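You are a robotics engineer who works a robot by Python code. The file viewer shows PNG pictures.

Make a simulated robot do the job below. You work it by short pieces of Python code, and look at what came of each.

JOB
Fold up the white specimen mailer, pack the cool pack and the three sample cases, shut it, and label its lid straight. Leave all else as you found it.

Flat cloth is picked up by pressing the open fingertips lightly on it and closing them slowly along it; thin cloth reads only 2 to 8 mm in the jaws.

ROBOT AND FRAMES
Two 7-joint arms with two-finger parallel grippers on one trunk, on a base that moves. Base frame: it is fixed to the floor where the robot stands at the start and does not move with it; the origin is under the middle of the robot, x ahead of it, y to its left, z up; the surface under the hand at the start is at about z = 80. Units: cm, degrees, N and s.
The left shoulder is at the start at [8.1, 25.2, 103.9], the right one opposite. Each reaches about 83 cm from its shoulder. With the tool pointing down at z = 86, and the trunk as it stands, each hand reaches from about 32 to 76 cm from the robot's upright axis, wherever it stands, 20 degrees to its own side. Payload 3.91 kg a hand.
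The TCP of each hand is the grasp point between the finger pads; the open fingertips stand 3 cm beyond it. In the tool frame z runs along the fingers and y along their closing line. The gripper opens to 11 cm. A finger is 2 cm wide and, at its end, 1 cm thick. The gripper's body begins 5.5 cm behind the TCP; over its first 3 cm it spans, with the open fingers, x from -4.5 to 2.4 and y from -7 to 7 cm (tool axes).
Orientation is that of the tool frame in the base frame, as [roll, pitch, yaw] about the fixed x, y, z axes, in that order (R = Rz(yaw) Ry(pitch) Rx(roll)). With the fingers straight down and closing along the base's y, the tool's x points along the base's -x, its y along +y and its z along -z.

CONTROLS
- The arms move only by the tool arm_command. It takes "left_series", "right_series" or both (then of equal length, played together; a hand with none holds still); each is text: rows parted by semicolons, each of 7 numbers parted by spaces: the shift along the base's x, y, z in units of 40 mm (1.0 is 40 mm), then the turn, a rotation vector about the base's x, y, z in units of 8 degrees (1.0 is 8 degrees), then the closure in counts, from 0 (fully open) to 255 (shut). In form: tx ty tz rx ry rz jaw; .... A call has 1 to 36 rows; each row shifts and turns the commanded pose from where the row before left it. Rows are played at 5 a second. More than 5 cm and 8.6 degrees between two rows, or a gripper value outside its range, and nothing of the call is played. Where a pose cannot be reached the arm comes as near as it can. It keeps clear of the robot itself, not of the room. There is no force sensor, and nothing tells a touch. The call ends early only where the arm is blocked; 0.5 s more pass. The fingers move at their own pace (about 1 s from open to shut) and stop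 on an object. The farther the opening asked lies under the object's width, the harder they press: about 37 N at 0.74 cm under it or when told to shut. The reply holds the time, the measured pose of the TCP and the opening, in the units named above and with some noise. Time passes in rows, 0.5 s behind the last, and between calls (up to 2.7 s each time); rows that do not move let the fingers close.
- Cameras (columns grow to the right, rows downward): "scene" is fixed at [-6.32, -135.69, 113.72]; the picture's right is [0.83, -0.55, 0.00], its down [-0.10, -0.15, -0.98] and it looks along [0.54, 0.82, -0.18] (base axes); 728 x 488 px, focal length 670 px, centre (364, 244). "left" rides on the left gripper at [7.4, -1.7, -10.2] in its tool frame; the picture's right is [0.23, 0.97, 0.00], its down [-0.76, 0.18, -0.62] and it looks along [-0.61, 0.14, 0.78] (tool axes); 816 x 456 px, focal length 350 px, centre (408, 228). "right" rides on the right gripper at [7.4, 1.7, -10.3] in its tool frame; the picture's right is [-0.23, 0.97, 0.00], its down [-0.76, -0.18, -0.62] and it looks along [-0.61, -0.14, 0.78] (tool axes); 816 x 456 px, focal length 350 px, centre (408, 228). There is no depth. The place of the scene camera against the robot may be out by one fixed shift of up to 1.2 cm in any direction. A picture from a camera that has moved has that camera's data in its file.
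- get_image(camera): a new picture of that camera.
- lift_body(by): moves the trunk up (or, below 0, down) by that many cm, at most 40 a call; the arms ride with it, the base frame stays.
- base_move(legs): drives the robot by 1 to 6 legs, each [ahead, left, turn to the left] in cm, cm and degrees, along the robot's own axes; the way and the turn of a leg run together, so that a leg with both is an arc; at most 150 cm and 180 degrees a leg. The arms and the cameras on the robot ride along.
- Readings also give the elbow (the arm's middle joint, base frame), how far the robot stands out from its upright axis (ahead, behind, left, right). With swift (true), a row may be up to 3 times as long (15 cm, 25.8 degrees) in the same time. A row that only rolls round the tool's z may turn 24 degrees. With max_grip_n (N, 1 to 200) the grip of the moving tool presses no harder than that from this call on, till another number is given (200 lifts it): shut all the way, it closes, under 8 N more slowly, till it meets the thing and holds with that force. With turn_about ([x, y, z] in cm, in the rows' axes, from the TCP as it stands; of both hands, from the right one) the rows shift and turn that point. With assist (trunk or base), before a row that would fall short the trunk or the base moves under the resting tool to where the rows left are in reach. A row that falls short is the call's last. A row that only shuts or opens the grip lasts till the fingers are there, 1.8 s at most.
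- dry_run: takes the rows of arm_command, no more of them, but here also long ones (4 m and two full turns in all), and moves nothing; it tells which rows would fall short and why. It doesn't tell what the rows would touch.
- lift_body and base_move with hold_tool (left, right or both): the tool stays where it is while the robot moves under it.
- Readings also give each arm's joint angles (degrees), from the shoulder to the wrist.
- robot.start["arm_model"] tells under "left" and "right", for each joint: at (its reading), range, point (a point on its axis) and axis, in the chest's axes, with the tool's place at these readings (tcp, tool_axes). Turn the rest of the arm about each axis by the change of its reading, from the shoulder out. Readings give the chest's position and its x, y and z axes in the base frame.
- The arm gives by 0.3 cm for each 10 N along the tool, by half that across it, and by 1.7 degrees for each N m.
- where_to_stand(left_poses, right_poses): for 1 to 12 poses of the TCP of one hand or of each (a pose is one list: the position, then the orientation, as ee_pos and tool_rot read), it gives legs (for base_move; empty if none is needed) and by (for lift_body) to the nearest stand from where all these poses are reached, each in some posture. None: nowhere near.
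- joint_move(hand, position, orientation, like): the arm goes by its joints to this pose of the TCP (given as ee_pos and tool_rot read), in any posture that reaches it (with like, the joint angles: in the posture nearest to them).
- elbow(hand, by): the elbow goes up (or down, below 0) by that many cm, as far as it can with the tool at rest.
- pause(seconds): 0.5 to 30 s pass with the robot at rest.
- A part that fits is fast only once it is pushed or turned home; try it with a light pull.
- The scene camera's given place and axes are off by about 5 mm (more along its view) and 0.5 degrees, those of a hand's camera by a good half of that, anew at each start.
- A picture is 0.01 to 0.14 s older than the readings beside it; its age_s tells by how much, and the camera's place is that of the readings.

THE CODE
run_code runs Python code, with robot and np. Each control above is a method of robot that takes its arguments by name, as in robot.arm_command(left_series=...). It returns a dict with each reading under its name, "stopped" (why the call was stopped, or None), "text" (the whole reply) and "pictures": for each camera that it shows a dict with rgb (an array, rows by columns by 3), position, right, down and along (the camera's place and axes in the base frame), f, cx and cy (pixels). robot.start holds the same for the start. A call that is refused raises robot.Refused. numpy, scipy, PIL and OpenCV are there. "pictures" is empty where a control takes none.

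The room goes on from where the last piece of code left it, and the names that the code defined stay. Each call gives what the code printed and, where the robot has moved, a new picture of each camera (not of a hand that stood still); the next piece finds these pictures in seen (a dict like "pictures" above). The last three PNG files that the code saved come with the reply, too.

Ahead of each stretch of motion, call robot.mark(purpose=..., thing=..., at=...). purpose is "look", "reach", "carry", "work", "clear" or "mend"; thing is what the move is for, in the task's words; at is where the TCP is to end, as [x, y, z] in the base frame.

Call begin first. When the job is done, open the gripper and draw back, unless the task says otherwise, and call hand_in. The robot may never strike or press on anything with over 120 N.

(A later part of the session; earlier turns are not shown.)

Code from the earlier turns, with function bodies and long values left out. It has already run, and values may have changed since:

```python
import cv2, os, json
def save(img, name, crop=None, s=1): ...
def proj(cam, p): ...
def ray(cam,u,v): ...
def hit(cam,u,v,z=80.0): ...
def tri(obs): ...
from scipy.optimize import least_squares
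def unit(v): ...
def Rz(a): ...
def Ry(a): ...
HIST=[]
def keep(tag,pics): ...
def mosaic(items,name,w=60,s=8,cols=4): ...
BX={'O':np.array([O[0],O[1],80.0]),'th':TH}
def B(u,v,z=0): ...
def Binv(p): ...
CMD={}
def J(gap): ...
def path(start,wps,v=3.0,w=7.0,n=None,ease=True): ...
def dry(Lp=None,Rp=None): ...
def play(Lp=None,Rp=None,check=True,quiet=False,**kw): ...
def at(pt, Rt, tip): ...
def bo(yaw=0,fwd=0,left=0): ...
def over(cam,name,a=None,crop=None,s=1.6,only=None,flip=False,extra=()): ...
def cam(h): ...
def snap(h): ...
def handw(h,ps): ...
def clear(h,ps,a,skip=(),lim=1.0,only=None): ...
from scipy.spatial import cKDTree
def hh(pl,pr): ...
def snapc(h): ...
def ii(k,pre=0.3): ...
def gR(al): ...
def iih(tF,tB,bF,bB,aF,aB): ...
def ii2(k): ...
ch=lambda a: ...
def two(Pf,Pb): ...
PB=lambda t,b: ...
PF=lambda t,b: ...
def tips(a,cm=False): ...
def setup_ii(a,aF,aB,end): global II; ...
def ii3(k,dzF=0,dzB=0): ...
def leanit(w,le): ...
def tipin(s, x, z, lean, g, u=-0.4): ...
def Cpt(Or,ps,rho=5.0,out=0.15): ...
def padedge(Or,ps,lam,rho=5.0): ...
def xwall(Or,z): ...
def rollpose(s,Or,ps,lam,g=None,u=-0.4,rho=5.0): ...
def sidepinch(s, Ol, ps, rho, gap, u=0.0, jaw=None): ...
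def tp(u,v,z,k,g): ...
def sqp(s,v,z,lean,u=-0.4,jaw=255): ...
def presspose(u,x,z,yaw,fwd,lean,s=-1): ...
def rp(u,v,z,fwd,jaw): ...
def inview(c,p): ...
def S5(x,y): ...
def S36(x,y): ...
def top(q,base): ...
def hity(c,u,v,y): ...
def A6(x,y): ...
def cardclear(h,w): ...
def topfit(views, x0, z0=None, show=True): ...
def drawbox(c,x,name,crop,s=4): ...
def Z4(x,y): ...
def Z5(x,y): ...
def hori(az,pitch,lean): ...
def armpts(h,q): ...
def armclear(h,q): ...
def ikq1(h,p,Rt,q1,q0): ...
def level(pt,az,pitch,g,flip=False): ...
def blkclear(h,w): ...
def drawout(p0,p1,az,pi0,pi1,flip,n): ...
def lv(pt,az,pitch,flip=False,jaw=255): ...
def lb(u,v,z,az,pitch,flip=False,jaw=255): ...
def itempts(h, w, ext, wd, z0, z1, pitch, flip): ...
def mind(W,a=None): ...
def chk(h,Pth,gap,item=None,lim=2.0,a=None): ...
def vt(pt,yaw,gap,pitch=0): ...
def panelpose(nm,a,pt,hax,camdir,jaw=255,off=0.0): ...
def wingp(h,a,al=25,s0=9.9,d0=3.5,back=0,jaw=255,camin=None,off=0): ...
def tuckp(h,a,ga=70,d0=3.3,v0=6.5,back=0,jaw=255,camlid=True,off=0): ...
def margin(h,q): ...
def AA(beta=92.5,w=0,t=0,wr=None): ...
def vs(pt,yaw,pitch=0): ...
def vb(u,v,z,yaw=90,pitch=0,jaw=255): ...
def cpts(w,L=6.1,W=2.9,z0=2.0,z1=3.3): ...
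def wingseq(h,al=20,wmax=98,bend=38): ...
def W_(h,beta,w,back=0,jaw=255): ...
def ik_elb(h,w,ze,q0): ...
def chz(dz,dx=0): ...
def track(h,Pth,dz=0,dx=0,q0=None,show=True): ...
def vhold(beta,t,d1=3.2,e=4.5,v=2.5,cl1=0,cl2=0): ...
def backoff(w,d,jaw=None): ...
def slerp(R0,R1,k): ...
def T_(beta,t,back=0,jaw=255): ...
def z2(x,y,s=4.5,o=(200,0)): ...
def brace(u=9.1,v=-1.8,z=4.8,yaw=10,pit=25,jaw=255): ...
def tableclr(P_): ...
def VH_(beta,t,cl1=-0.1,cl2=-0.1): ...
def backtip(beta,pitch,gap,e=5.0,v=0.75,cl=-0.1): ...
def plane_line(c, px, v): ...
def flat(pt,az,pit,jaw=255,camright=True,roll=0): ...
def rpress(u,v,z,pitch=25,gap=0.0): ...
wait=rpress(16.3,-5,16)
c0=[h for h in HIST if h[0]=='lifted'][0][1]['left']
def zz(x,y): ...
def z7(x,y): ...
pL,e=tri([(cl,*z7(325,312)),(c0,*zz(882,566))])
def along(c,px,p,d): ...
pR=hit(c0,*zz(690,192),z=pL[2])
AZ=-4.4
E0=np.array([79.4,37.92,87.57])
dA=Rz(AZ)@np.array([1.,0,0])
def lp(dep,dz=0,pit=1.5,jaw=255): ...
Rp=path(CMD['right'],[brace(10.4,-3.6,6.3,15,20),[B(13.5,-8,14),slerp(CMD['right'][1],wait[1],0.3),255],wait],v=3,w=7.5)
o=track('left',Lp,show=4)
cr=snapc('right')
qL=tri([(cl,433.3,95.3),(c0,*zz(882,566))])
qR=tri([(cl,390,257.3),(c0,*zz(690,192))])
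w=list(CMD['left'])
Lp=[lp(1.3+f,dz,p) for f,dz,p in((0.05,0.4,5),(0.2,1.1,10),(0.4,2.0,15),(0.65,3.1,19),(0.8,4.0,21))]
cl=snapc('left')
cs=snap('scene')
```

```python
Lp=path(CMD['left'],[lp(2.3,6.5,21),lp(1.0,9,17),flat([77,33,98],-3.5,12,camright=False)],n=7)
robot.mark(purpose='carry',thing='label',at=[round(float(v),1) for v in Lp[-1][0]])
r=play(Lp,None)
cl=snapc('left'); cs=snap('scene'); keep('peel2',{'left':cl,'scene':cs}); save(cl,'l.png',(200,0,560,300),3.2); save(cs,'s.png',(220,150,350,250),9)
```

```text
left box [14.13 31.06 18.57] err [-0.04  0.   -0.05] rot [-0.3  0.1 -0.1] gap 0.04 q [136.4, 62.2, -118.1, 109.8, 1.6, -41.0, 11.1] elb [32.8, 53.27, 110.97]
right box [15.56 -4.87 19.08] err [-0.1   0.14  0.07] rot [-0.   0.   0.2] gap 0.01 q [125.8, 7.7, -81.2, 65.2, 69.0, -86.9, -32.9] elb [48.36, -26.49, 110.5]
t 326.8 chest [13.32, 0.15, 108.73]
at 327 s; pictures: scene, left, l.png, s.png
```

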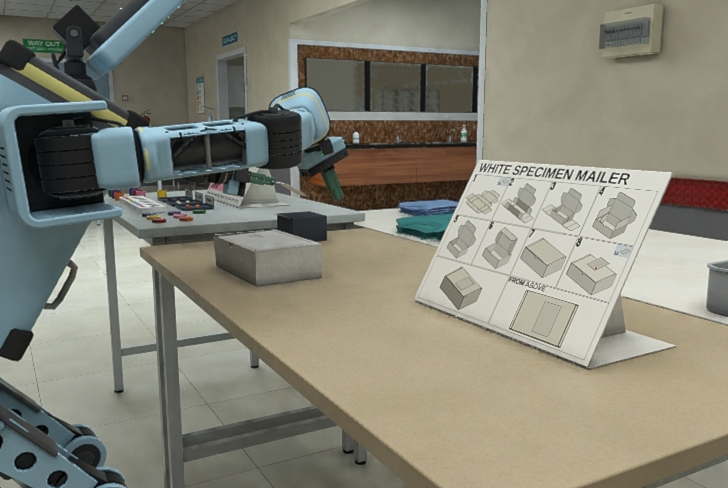

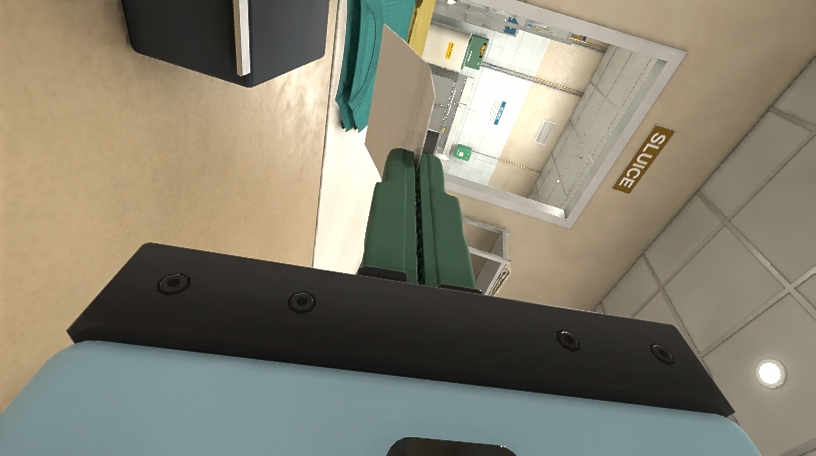

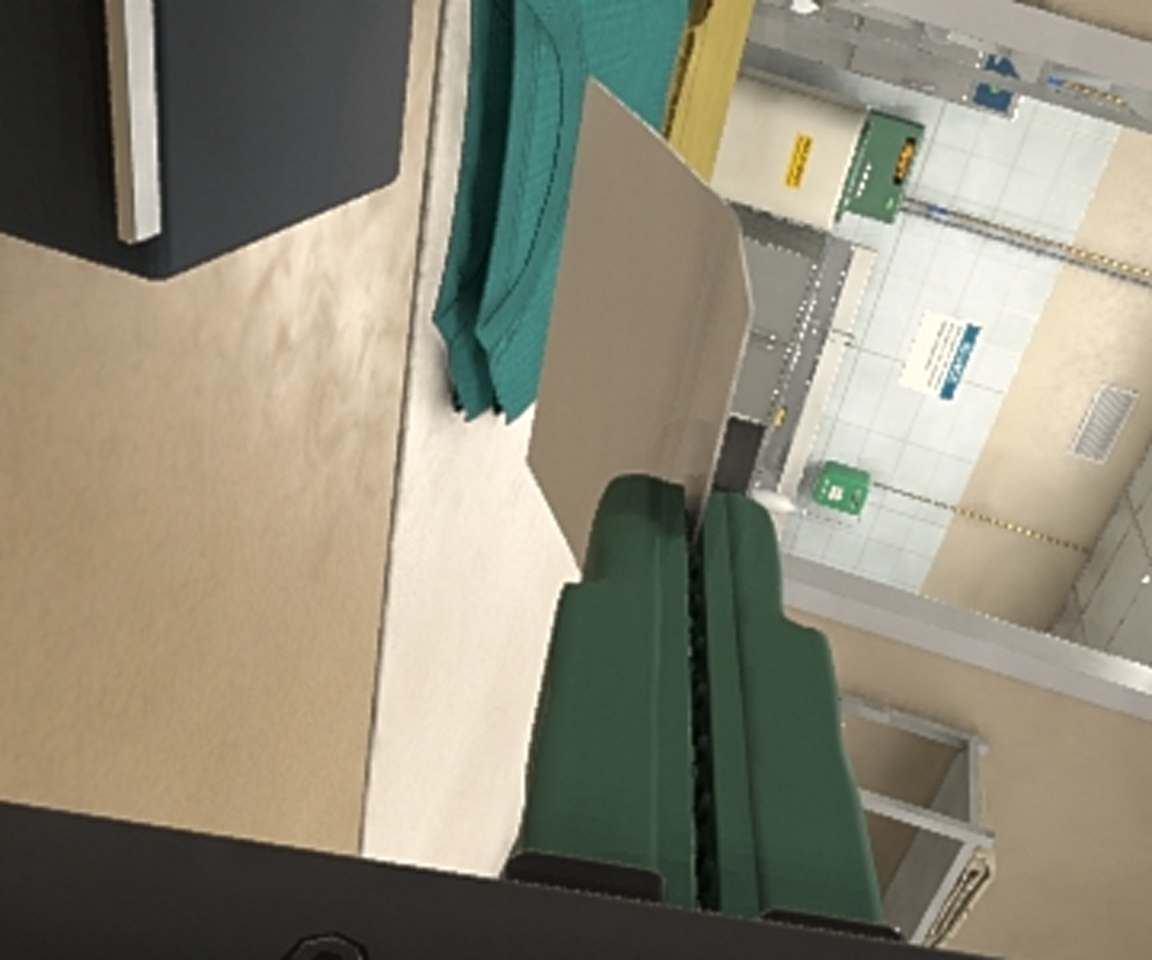

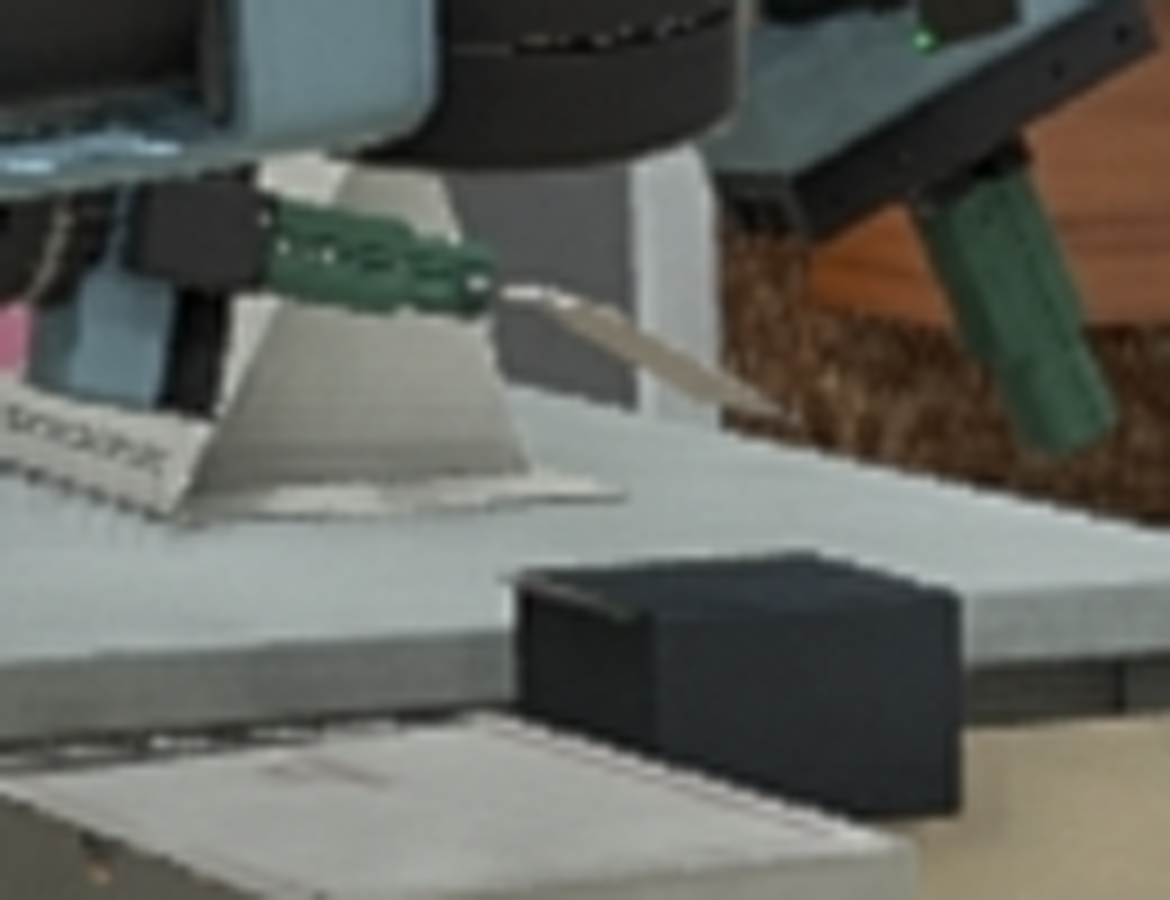

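```python
def z3(x,y): return (x/3.2+200-0.344,y/3.2-0.344)
def labpts(w,x):  # x: lateral, near edge z (tool), yaw, tab length, body length, droop, width
    lat,zn,psi,t,Lb,dl,wd=x; Q=Ry(psi); o=np.array([lat,0,zn]); out={}
    for s,nm in((1,'L'),(-1,'R')):
        for k,p in(('n',[s*wd/2,0,0]),('k',[s*wd/2,0,t]),('f',[s*wd/2,-Lb*np.sin(np.radians(dl)),t+Lb*np.cos(np.radians(dl))])): out[k+nm]=w[0]+w[1]@(o+Q@np.array(p))
    return out
print('tool y is',CMD['left'][1][:,1].round(2))
O=[(cl,'nL',z3(752,318)),(cl,'kL',z3(735,210)),(cl,'fL',z3(590,76)),(cl,'fR',z3(527,460))]
def f(x):
    P_=labpts(CMD['left'],x); r_=[proj(c,P_[k])-p for c,k,p in O]
    a,b=proj(cl,P_['fR']),proj(cl,P_['kR']); d=unit(b-a); e=np.array(z3(580,578))-a
    return np.r_[np.concatenate(r_),e[0]*d[1]-e[1]*d[0],(x[0]+0.05)*10,(x[1]-1.7)*10,(x[6]-7.56)*20,(x[3]+x[4]-11.5)*3]
s=least_squares(f,[0,1.7,0,2.5,9,18,7.56]); LX=s.x; print(LX.round(2),s.fun.round(1))
cf=[h for h in HIST if h[0]=='free'][0][1]['left']; ca=[h for h in HIST if h[0]=='atlab'][0][1]['right']
save(cf,'l.png',(260,0,560,150),4.5); over(cs,'s.png',a=AA(-1,90,90),only=['base','F','B','Ol','Or','Sl','Sr','lid'],crop=(200,215,340,295),s=9)
```

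```text
tool y is [ 0.21 -0.01  0.98]
[-0.17  1.69  0.1   4.18  7.26 18.98  7.56] [ 1.  -0.2  0.3  0.3 -0.1  0.2 -0.2 -0.  -0.7 -1.2 -0.1  0.  -0.2]
at 327 s; pictures: l.png, s.png
```

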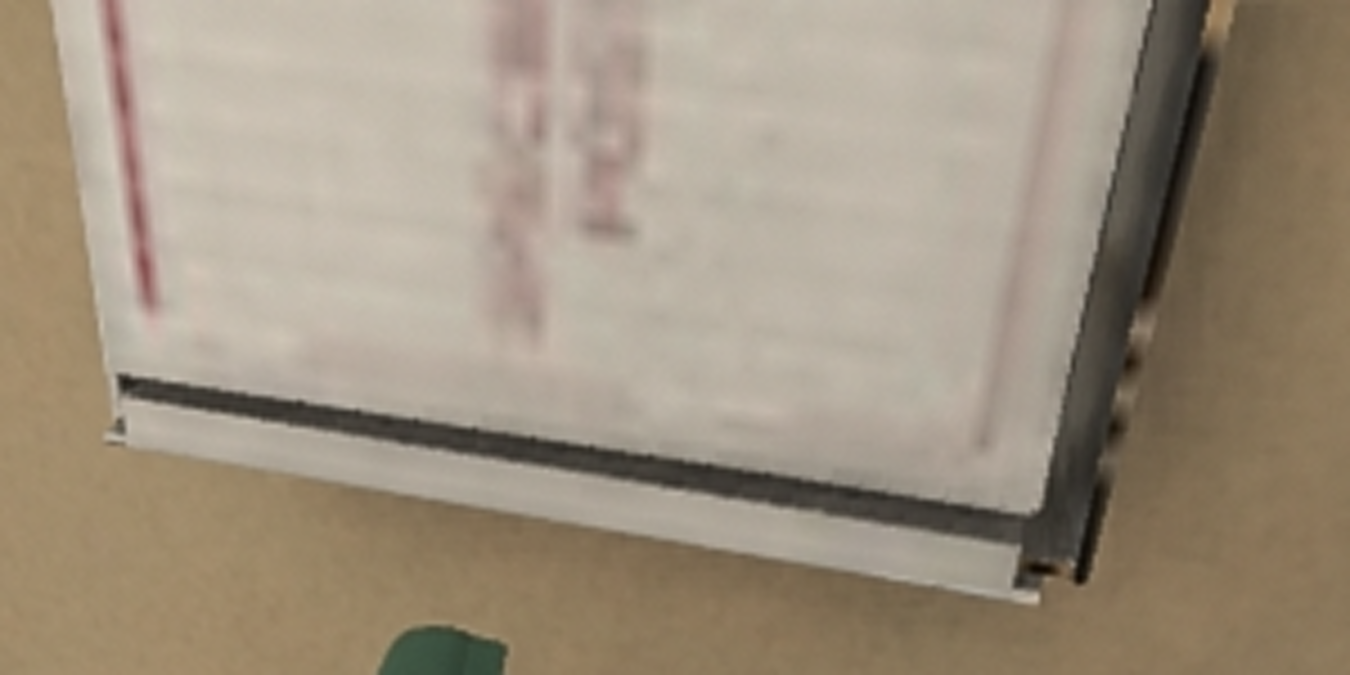

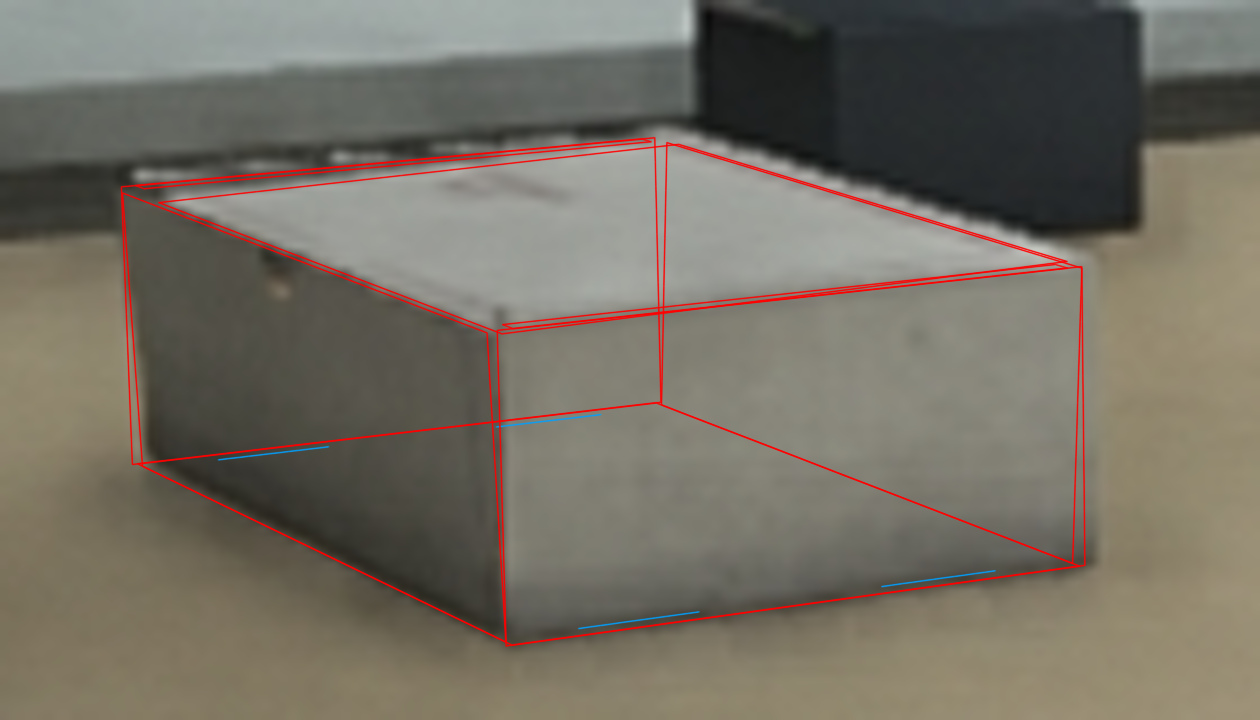

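```python
def z45(x,y): return (x/4.5+260-0.39,y/4.5-0.39)
pts={'lid FL':(z45(1042,514),87.55),'lid BL':(z45(118,375),87.85),'lid F':(z45(1148,3),87.55),'lid B':(z45(54,3),87.85),'wall B':(z45(106,441),87.9),'wall F':(z45(1038,604),87.9)}
Q={k:Binv(hit(cf,*p,z=z)) for k,(p,z) in pts.items()}
for k in Q: print(k,Q[k].round(2))
print('angles',[np.degrees(np.arctan2(*(Q[a]-Q[b])[[1,0]])).round(2) for a,b in(('wall B','wall F'),('lid BL','lid FL'))],[np.degrees(np.arctan2(*(Q[a]-Q[b])[[1,0]])).round(2)-90 for a,b in(('lid FL','lid F'),('lid BL','lid B'))])
print('R view back edge',[Binv(hit(ca,*p,z=87.85)).round(2) for p in[(674,2),(619,250)]])
UC,VC=0.15,-2.0
def zl(u): return 7.62+0.021*(u+2.2)
def lay(ang_body,pit=20,lift=0.0,jaw=255,du=0,dv=0,dth=0):
    uf=UC+5.72+du; t=np.radians(ang_body); H=np.array([uf-LX[4]*np.cos(t),VC+dv,zl(uf)+0.03+lift+LX[4]*np.sin(t)])
    Rt=flat([0,0,0],BX['th']+dth,pit,camright=False)[1]
    return [at(B(*H),Rt,[LX[0],0,LX[1]+LX[3]]),Rt,jaw]
Lp=path(CMD['left'],[flat(B(4,14,17.5),-1.5,17,camright=False),lay(36,20,3.5,dv=2),lay(36,20,1.5)],v=3.2)+[lay(a) for a in(36,27,18,9,-1)]
print(dry(Lp,None)); o=track('left',Lp,show=3); print([tableclr(P_) for _,_,P_ in o]); print(clear('left',Lp[-1],AA(-1,90,90),lim=1.5))
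```

```text
lid FL [-7.01 10.8   7.55]
lid BL [ 7.71 10.62  7.85]
lid F [-7.02  4.49  7.55]
lid B [7.79 5.61 7.85]
wall B [ 8.1  11.71  7.9 ]
wall F [-7.22 12.01  7.9 ]
angles [np.float64(-1.13), np.float64(-0.68)] [np.float64(-0.0799999999999983), np.float64(0.8900000000000006)]
R view back edge [array([ 7.89, -8.3 ,  7.85]), array([8.11, 5.73, 7.85])]
every row is in reach
0 [ 137.   62. -118.  113.    2.  -44.   11.] 0.0 elb [ 33.  53. 111.] wr [ 54.  33. 103.]
3 [ 138.   58. -118.  128.    7.  -63.   11.] 0.0 elb [ 35.  52. 112.] wr [ 49.  26. 103.]
6 [ 136.   46. -115.  136.   12.  -82.   15.] 0.0 elb [ 40.  47. 113.] wr [ 43.  18. 104.]
9 [ 133.   28. -109.  139.   20. -101.   22.] 0.0 elb [ 45.  39. 113.] wr [ 38.  10. 104.]
12 [ 129.   12. -105.  132.   26. -110.   25.] 0.0 elb [ 48.  29. 112.] wr [ 36.   2. 103.]
15 [ 125.    8. -109.  129.   21. -111.   28.] 0.0 elb [ 48.  27. 109.] wr [ 35.   1. 100.]
18 [ 122.    7. -114.  128.   17. -112.   31.] 0.0 elb [ 48.  26. 107.] wr [35.  1. 96.]
[15.9, 16.1, 16.3, 16.5, 16.7, 16.9, 17.0, 17.2, 17.3, 17.5, 17.7, 17.7, 17.0, 15.6, 14.2, 13.3, 12.4, 11.4, 10.3]
[('f+', 'lid', 1.1), ('f-', 'F', 0.7), ('f-', 'lid', 0.4), ('f-', 'T', 0.8)]
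at 327 s; pictures: scene
```

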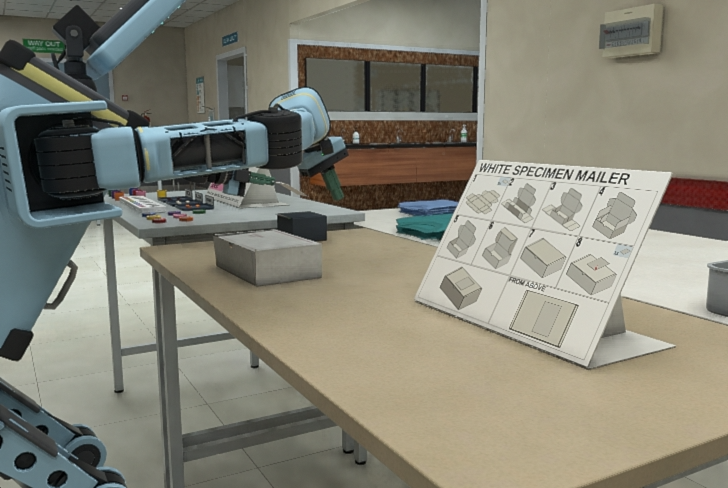

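```python
BX['th']-=0.3
Lp=path(CMD['left'],[flat(B(4,14,17.5),-1.5,17,camright=False),lay(36,20,3.0,dv=2.5),lay(36,21,1.3)],v=3.0)
Rp=path(CMD['right'],[rpress(3.5,-5.5,16.5,5)],n=len(Lp)-3)
for i,w in enumerate(Lp):
    wr=Rp[min(i,len(Rp)-1)]; P_=labpts(w,LX); S=np.vstack([np.linspace(P_[a+'R'],P_[b+'R'],8) for a,b in('nk','kf')]+[np.linspace(P_[a+'R'],P_[a+'L'],8) for a in 'nkf'])
    print(i,Binv(w[0]).round(1),'far edge z',round(min(P_['fL'][2],P_['fR'][2])-80,1),'hands',hh(w,wr),'label-R',round(float(cKDTree(np.vstack(list(handw('right',wr).values()))).query(S)[0].min()),1))
robot.mark(purpose='carry',thing='label',at=[round(float(v),1) for v in Lp[-1][0]])
r=play(Lp,Rp)
cl=snapc('left'); cr=snapc('right'); cs=snap('scene'); keep('labhover',{'left':cl,'right':cr,'scene':cs})
P_=labpts(CMD['left'],LX); ex=[(P_[a],P_[b]) for a,b in(('nL','kL'),('kL','fL'),('fL','fR'),('fR','kR'),('kR','nR'),('nR','nL'),('kL','kR'))]
over(cr,'r.png',a=AA(-1,90,90),only=['lid','F','Sr','Sl'],s=1.7,extra=ex); over(cl,'l.png',a=AA(-1,90,90),only=['lid'],crop=(200,0,560,300),s=3.2,extra=ex)
```

```text
0 [13.  30.1 18.6] far edge z 13.6 hands 25.9 label-R 27.2
1 [11.2 27.9 18.6] far edge z 13.5 hands 24.0 label-R 25.1
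2 [ 9.3 25.8 18.6] far edge z 13.3 hands 22.0 label-R 23.0
3 [ 7.6 23.5 18.6] far edge z 13.1 hands 19.8 label-R 20.9
4 [ 5.9 21.3 18.5] far edge z 13.0 hands 17.6 label-R 18.8
5 [ 4.3 19.  18.5] far edge z 12.8 hands 15.4 label-R 16.7
6 [ 2.8 16.7 18.4] far edge z 12.6 hands 13.3 label-R 14.7
7 [ 1.3 14.3 18.4] far edge z 12.4 hands 11.2 label-R 12.7
8 [-0.2 11.9 18.3] far edge z 12.2 hands 9.2 label-R 10.8
9 [-1.9  9.4 18.2] far edge z 12.0 hands 7.5 label-R 9.1
10 [-3.5  6.8 18. ] far edge z 11.7 hands 6.4 label-R 7.5
11 [-4.7  4.3 17.7] far edge z 11.3 hands 6.3 label-R 5.3
12 [-5.4  1.8 17.3] far edge z 10.8 hands 6.7 label-R 3.8
13 [-5.5 -0.7 16.4] far edge z 9.7 hands 6.4 label-R 3.9
14 [-5.5 -1.8 15.5] far edge z 8.7 hands 6.1 label-R 4.7
left box [-5.54 -1.82 15.43] err [-0.05  0.01 -0.06] rot [ 0.2  0.1 -0.1] gap 0.04 q [126.7, 10.1, -105.7, 130.0, 24.0, -110.1, 25.4] elb [48.29, 28.19, 110.3]
right box [ 3.89 -5.5  19.69] err [-0.05 -0.    0.14] rot [-0.2  0.1  0.2] gap 0.01 q [125.0, 12.8, -76.6, 80.9, 86.6, -103.0, -21.5] elb [48.04, -29.68, 110.72]
t 330.3 chest [13.28, 0.04, 108.95]
at 330 s; pictures: scene, right, left, r.png, l.png
```

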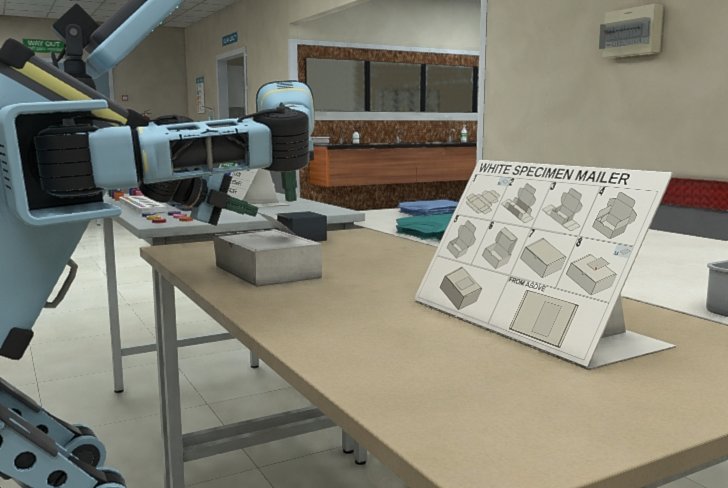

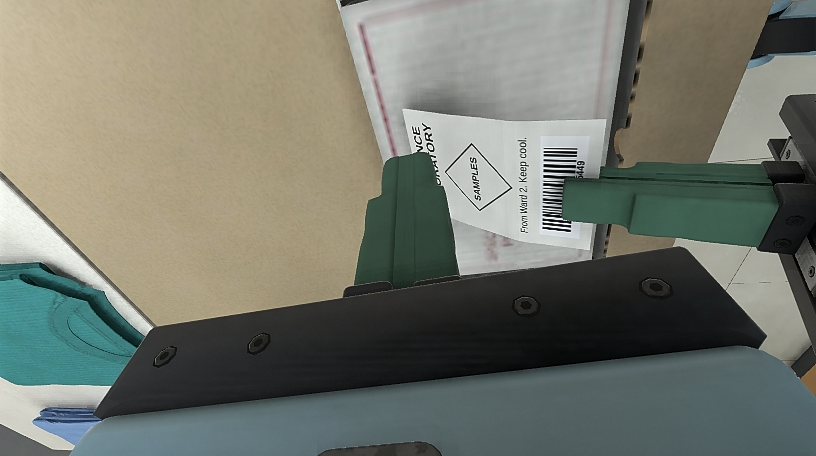

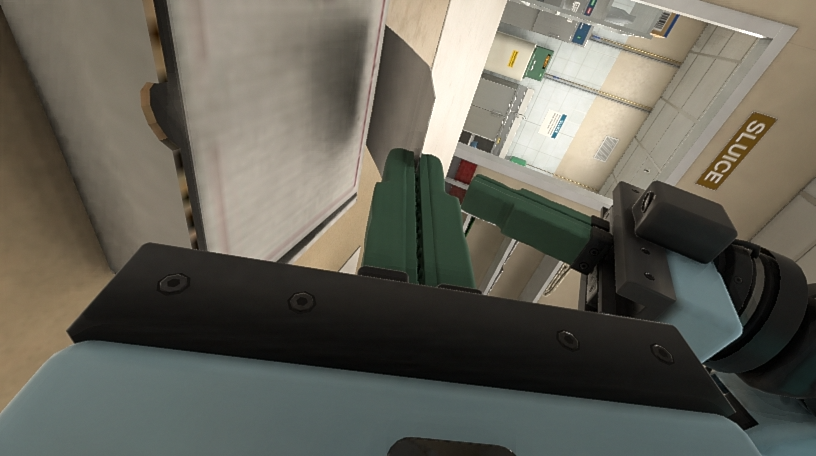

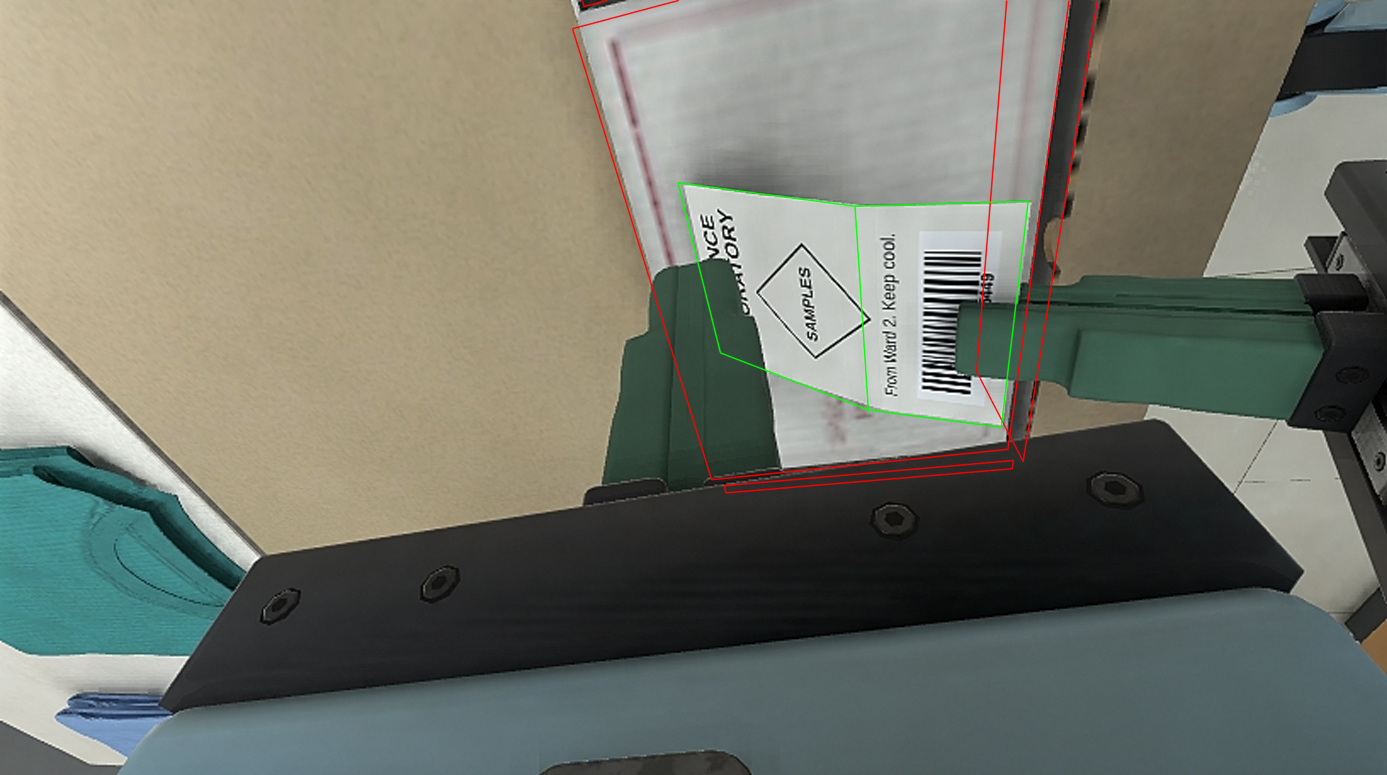

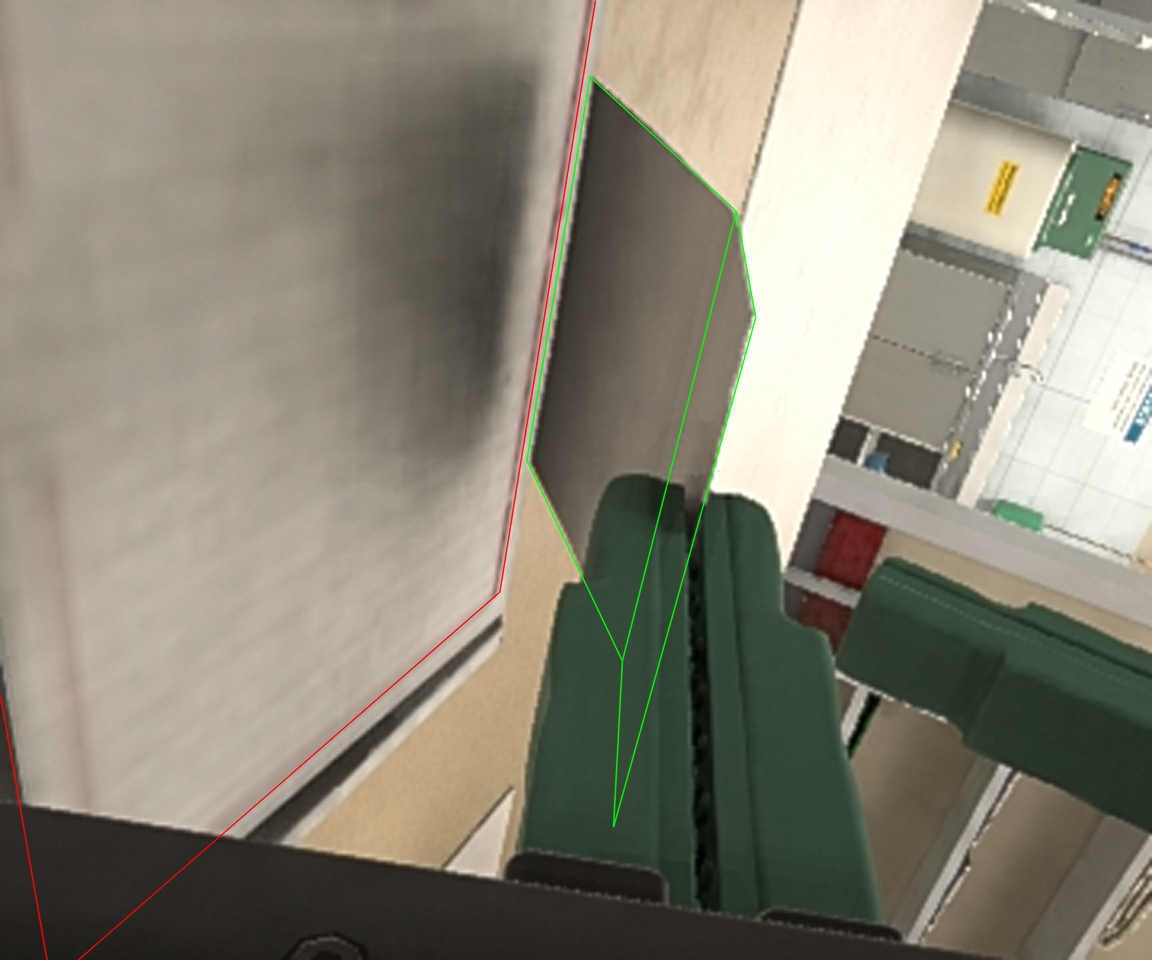

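```python
def avg(h,n=5):
    c=snapc(h); c['rgb']=np.mean([np.asarray(robot.get_image(camera=h)['pictures'][h]['rgb'],float) for _ in range(n)],0); return c
cr=avg('right'); cl=avg('left')
mosaic([(cr,345,20),(cr,380,145),(cr,625,20),(cr,615,100),(cr,595,240),(cl,385,15),(cl,352,190),(cl,280,250),(cl,172,20),(cl,200,230),(cf,490,113),(cf,290,85)],'m.png',w=40,s=8,cols=4)
```

```text
at 330 s; pictures: m.png
```

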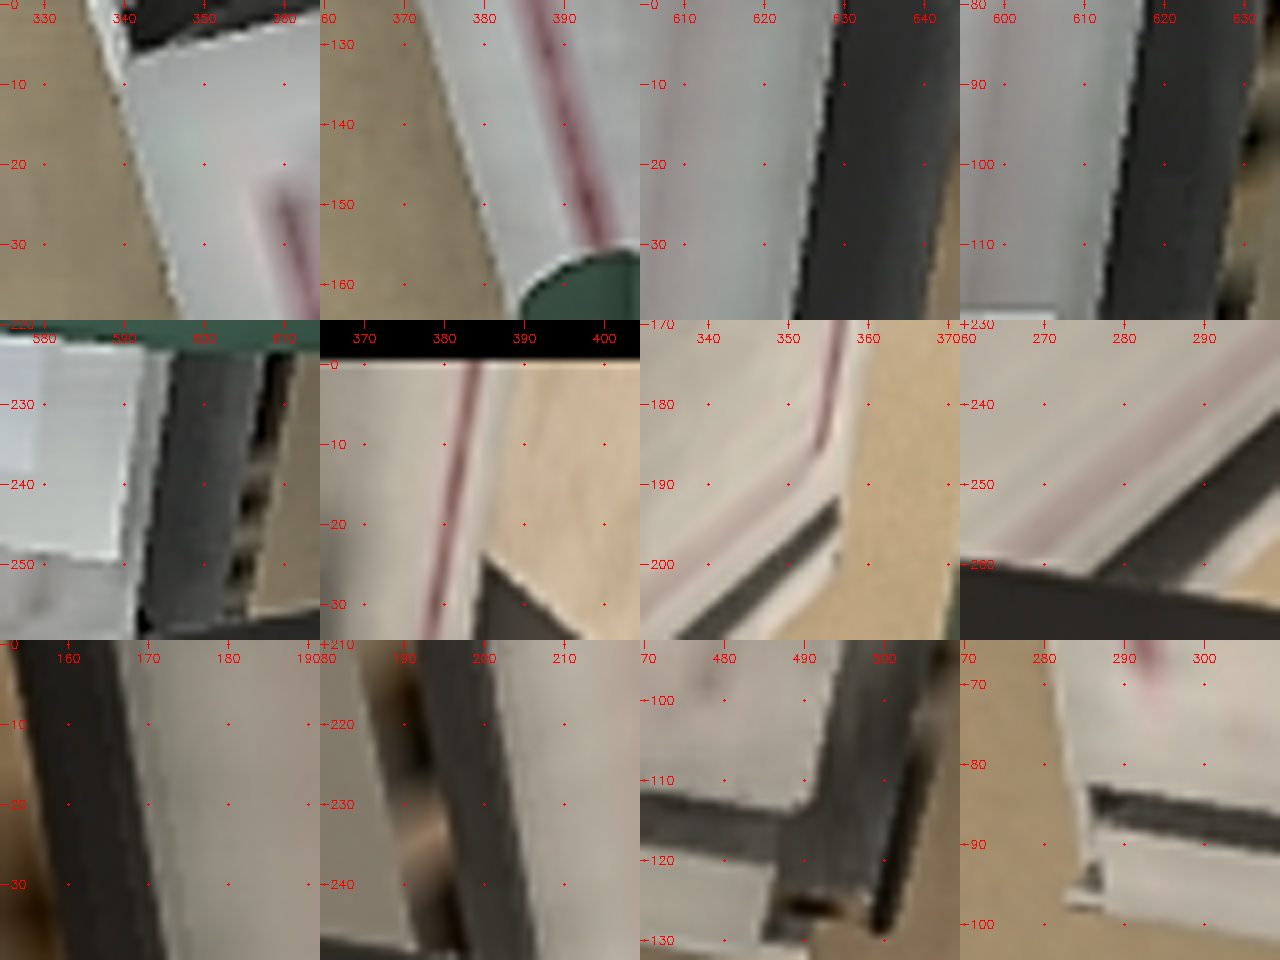

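```python
EO=[(cr,'B',(338.8,10)),(cr,'B',(344.3,30)),(cr,'B',(373.6,130)),(cr,'B',(382,160)),(cr,'F',(628,10)),(cr,'F',(625,30)),(cr,'F',(616,90)),(cr,'F',(613,110)),(cr,'F',(595,230)),(cr,'F',(592.2,250)),(cr,'R',(342,7.3)),(cr,'R',(360,2.6)),
(cl,'B',(387.3,10)),(cl,'B',(359.4,180)),(cl,'R',(355,192)),(cl,'R',(330,210-0.0)),(cl,'R',(288,250)),(cl,'F',(167.6,10)),(cl,'F',(170.6,30)),(cl,'F',(202,220)),(cl,'F',(205.2,240)),
(cf,'L',(287,82.6)),(cf,'L',(305,85.4)),(cf,'L',(472,111.6)),(cf,'L',(486,113.8)),(cf,'F',(493.3,100)),(cf,'F',z45(1148,3)),(cf,'B',(281.8,70)),(cf,'B',z45(54,3))]
EO=[e for e in EO if e[2]!=(330,210.0)]
def lidc(x,su,sv): return B(*(np.array([x[0],x[1],0])+Rz(x[2])@np.array([su*x[3]/2,sv*x[4]/2,0])+[0,0,x[5]+su*x[3]/2*x[6]]))
ED={'B':((1,-1),(1,1)),'F':((-1,-1),(-1,1)),'L':((-1,1),(1,1)),'R':((-1,-1),(1,-1))}
def f(x):
    o=[]
    for c,k,p in EO:
        a,b=[lidc(x,*s)-c['position'] for s in ED[k]]; n=unit(np.cross(a,b)); o.append(350*n@ray(c,*p))
    return np.r_[o,(x[5]-7.68)*5,(x[6]-0.02)*100]
s=least_squares(f,[0.4,-0.4,0,15,22.2,7.7,0.02],loss='soft_l1'); LD=s.x; print(LD.round(3),s.fun.round(1))
# heading of the label, from the right camera alone, against the lid's front and back edges
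P_=labpts(CMD['left'],LX); print({k:Binv(v).round(2) for k,v in P_.items()})
mosaic([(cr,404,110),(cr,604,121),(cr,505,121),(cr,589,248),(cr,512,240)],'m.png',w=30,s=8,cols=5); print({k:proj(cr,v).round(1) for k,v in P_.items()})
```

```text
[ 0.332 -0.249 -0.568 14.841 21.993  7.634  0.031] [-0.2  0.1  0.1  0.5 -0.   0.   0.1  0.2  0.5  0.4 -0.1 -0.1  0.2  1.2
 -0.   0.4 -0.3 -0.4  0.1  0.1  0.6  0.5 -0.4 -0.5 -0.4  0.1 -0.4 -0.6
 -0.2  1.1]
{'nL': array([-3.91,  1.78, 14.89]), 'kL': array([-1.000e-02,  1.790e+00,  1.339e+01]), 'fL': array([5.55, 1.8 , 8.72]), 'nR': array([-3.9 , -5.78, 14.88]), 'kR': array([ 0.  , -5.77, 13.38]), 'fR': array([ 5.57, -5.76,  8.72])}
{'nL': array([588.5, 250.9]), 'kL': array([510.3, 240.7]), 'fL': array([423.3, 207.1]), 'nR': array([604.4, 117.9]), 'kR': array([502.5, 120.9]), 'fR': array([398.4, 107. ])}
at 330 s; pictures: m.png
```

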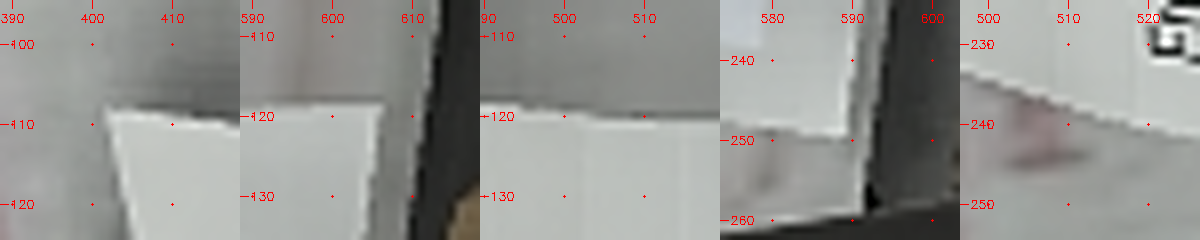

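```python
a,b=[Binv(hit(cr,*p,z=94.88)) for p in((606.3,118.5),(589.4,250))]; c_=Binv(hit(cr,401.6,107.7,z=88.72))
h1=np.degrees(np.arctan2(*(b-a)[[1,0]]))-90; h2=np.degrees(np.arctan2(*(c_-a)[[1,0]])); print('label heading',h1,h2,'lid',LD[2],a.round(2),b.round(2),c_.round(2))
dth=LD[2]-np.mean([h1,h2,0.1]); print('dth',dth)
UC,VC=0.33,-2.3
def zl(u): return 7.634+0.031*(u-0.33)
Lp=[lay(40,21,0.45,dth=dth),lay(39.5,21,0.0,dth=dth)]+[lay(x,21,0.02,dth=dth) for x in(34,26,18,10,3.5,-1.2)]
print([Binv(w[0]).round(2) for w in Lp[::3]],hh(Lp[-1],CMD['right']))
robot.mark(purpose='carry',thing='label',at=[round(float(v),1) for v in Lp[-1][0]])
r=play(Lp,None)
cl=avg('left',3); cr=avg('right',3); keep('lablaid',{'left':cl,'right':cr})
P_=labpts(CMD['left'],np.r_[LX[:5],-22.2,LX[6]]); ex=[(P_[a],P_[b]) for a,b in(('nL','kL'),('kL','fL'),('fL','fR'),('fR','kR'),('kR','nR'),('nR','nL'),('kL','kR'))]
over(cr,'r.png',only=[],crop=(320,0,680,290),s=3.4,extra=ex); save(cl,'l.png',(300,0,520,260),4)
```

```text
label heading -0.16448131034643154 0.3319396582785157 lid -0.5676169696281493 [-3.98 -5.74 14.88] [-3.95  1.73 14.88] [ 5.38 -5.68  8.72]
dth -0.6567697522721774
[array([-4.99, -2.07, 15.06]), array([-5.95, -2.07, 13.15]), array([-6.68, -2.07, 10.41])] 10.1
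left box [-6.7  -1.95  9.57] err [-0.01  0.12 -0.24] rot [ 0.1 -0.   0. ] gap 0.04 q [122.5, 7.6, -112.9, 128.9, 17.8, -110.8, 30.1] elb [48.59, 26.65, 106.94]
right box [ 3.89 -5.49 19.73] err [-0.05  0.01  0.18] rot [-0.2  0.1  0.2] gap 0.01 q [125.7, 12.7, -76.2, 80.8, 86.9, -103.5, -21.5] elb [48.1, -29.69, 110.46]
t 332.4 chest [13.43, 0.01, 108.32]
at 332 s; pictures: scene, left, r.png, l.png
```

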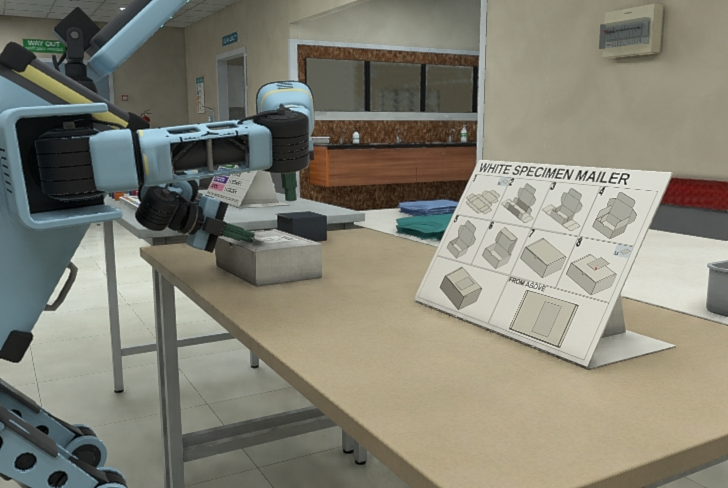

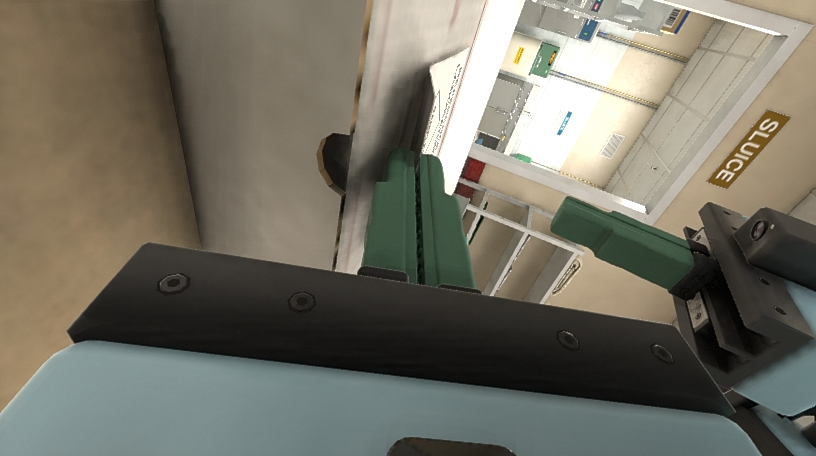

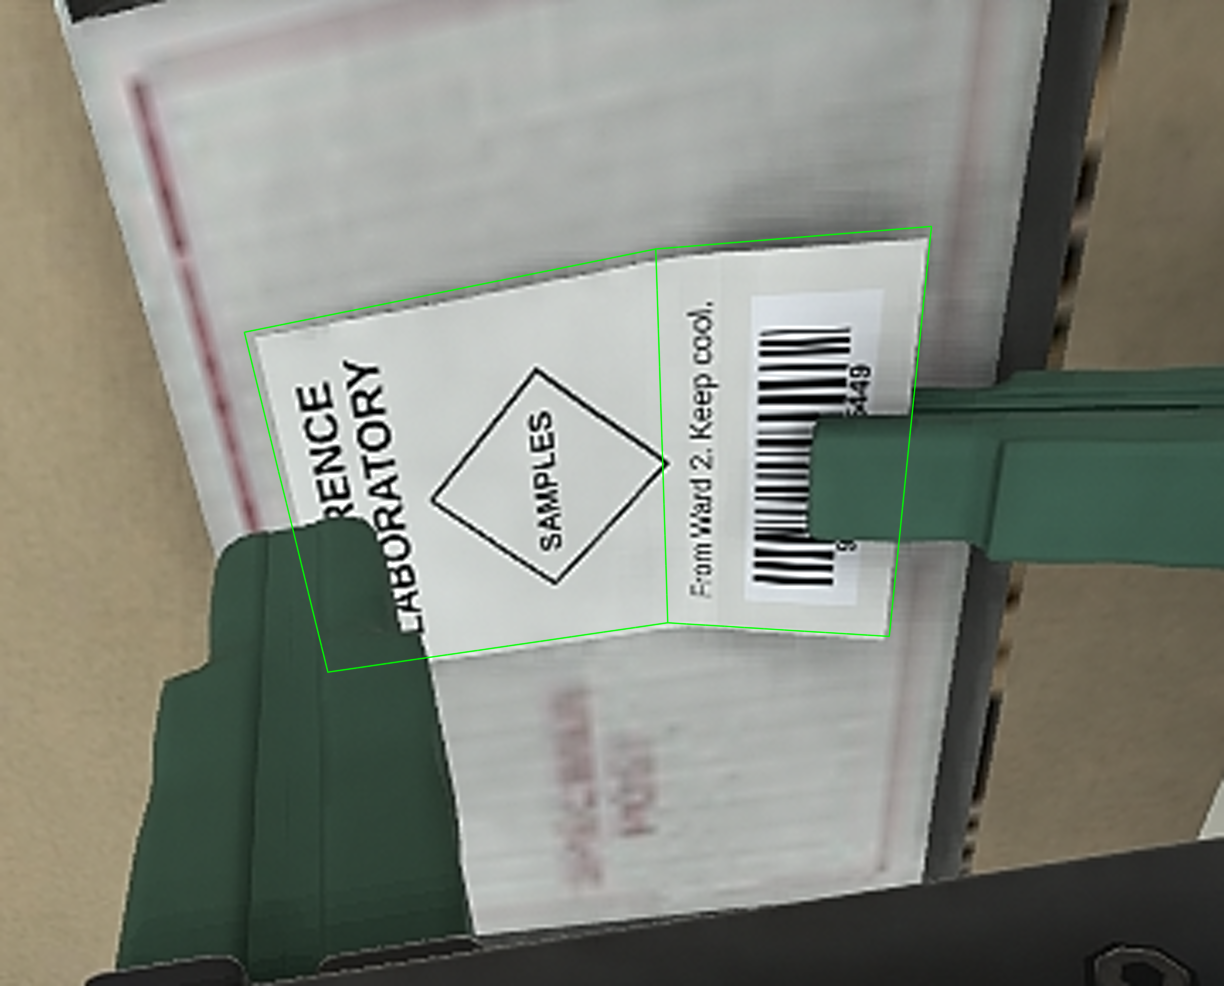

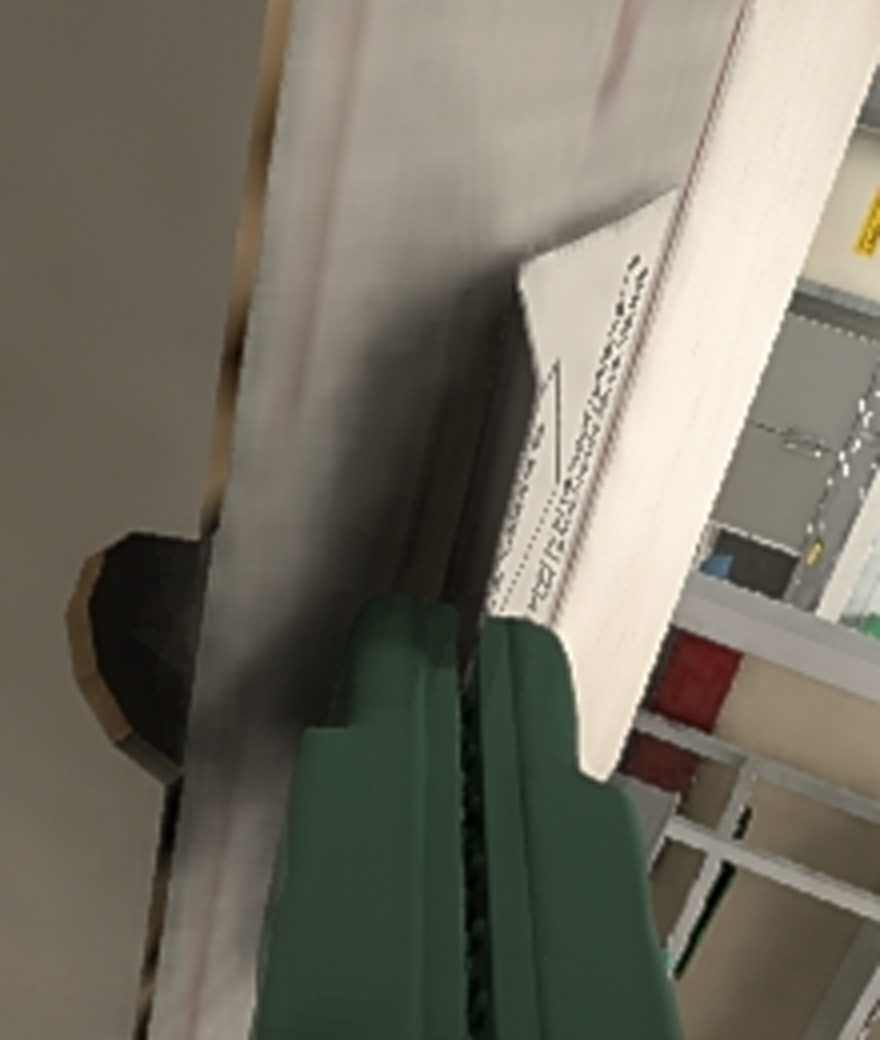

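```python
def edgefit(c,p,q,w=3.0,n=25,sign=0):
    g=cv2.GaussianBlur(np.asarray(c['rgb'],np.float32).mean(2),(0,0),0.7); p,q=np.array(p,float),np.array(q,float); d=unit(q-p); m=np.array([-d[1],d[0]]); ts=np.arange(-w,w+.01,0.1); out=[]
    for k in np.linspace(0,1,n):
        S=(p+(q-p)*k+ts[:,None]*m).astype(np.float32); v=cv2.remap(g,S[:,:1],S[:,1:],cv2.INTER_CUBIC).ravel(); gr=np.gradient(np.convolve(v,np.ones(7)/7,'same'))[5:-5]
        out.append(S[5+np.argmax(np.abs(gr) if not sign else sign*gr)])
    return np.array(out)
def onlid(c,px,dz=0):
    o=[]
    for p in px:
        z=87.65
        for _ in range(3): q=Binv(hit(c,*p,z=z)); z=80+zl(q[0])+dz
        o.append(q)
    return np.array(o)
def hd(Q,along):
    k=np.polyfit(Q[:,along],Q[:,1-along],1); return round(float(np.degrees(np.arctan(k[0]))*(1 if along==0 else -1)),2),round(float(Q[:,1-along].mean()),2)
def r34(x,y): return (x/3.4+320-0.35,y/3.4-0.35)
print('label right edge',hd(onlid(cr,edgefit(cr,r34(280,333),r34(640,262),2.5,sign=1),0.04),0),'left',hd(onlid(cr,edgefit(cr,r34(445,658),r34(650,629),2.5,sign=-1),0.04),0),'far',hd(onlid(cr,edgefit(cr,r34(258,350),r34(293,510),2.5,sign=-1),0.04),1))
print('lid back',hd(onlid(cr,edgefit(cr,(339,10),(381,158))),1),'front',hd(onlid(cr,np.vstack([edgefit(cr,(628.5,5),(614,105)),edgefit(cr,(604,170),(592,250))])),1))
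def two(u,v,dz,gap=3.8,pitch=1.8):
    Rt=bo(90,pitch,0); return [at(B(u,v,zl(u)+0.04+dz),Rt,[0,0,3]),Rt,J(gap)]
Rp=path(CMD['right'],[two(2.45,-2.4,2.5),two(2.45,-2.2,0.4)],n=5)+[two(2.45,-2.2,-0.1),two(2.45,-2.2,-0.45),two(2.45,-2.2,-0.45)]
print(hh(CMD['left'],Rp[-1]))
robot.mark(purpose='work',thing='label (press it on)',at=[round(float(v),1) for v in Rp[-1][0]])
r=play(None,Rp)
cl=snapc('left'); save(cl,'l.png',(300,0,620,260),3.5)
```

```text
label right edge (-1.21, -5.92) left (-1.17, 1.63) far (-1.03, 5.87)
lid back (-0.71, 7.7) front (-0.7, -7.03)
2.6
left box [-6.61 -2.    9.58] err [ 0.08  0.07 -0.23] rot [0.1 0.3 0. ] gap 0.08 q [122.0, 7.6, -113.3, 128.5, 17.7, -110.3, 30.2] elb [48.63, 26.67, 106.84]
right box [ 2.35 -2.11 10.82] err [-0.01  0.09  0.53] rot [-0.1  0.2  0.3] gap 3.79 q [117.2, 9.0, -80.7, 80.5, 82.9, -97.4, -18.5] elb [48.3, -27.24, 105.87]
t 334.1 chest [13.37, 0.04, 108.69]
at 334 s; pictures: scene, right, l.png
```

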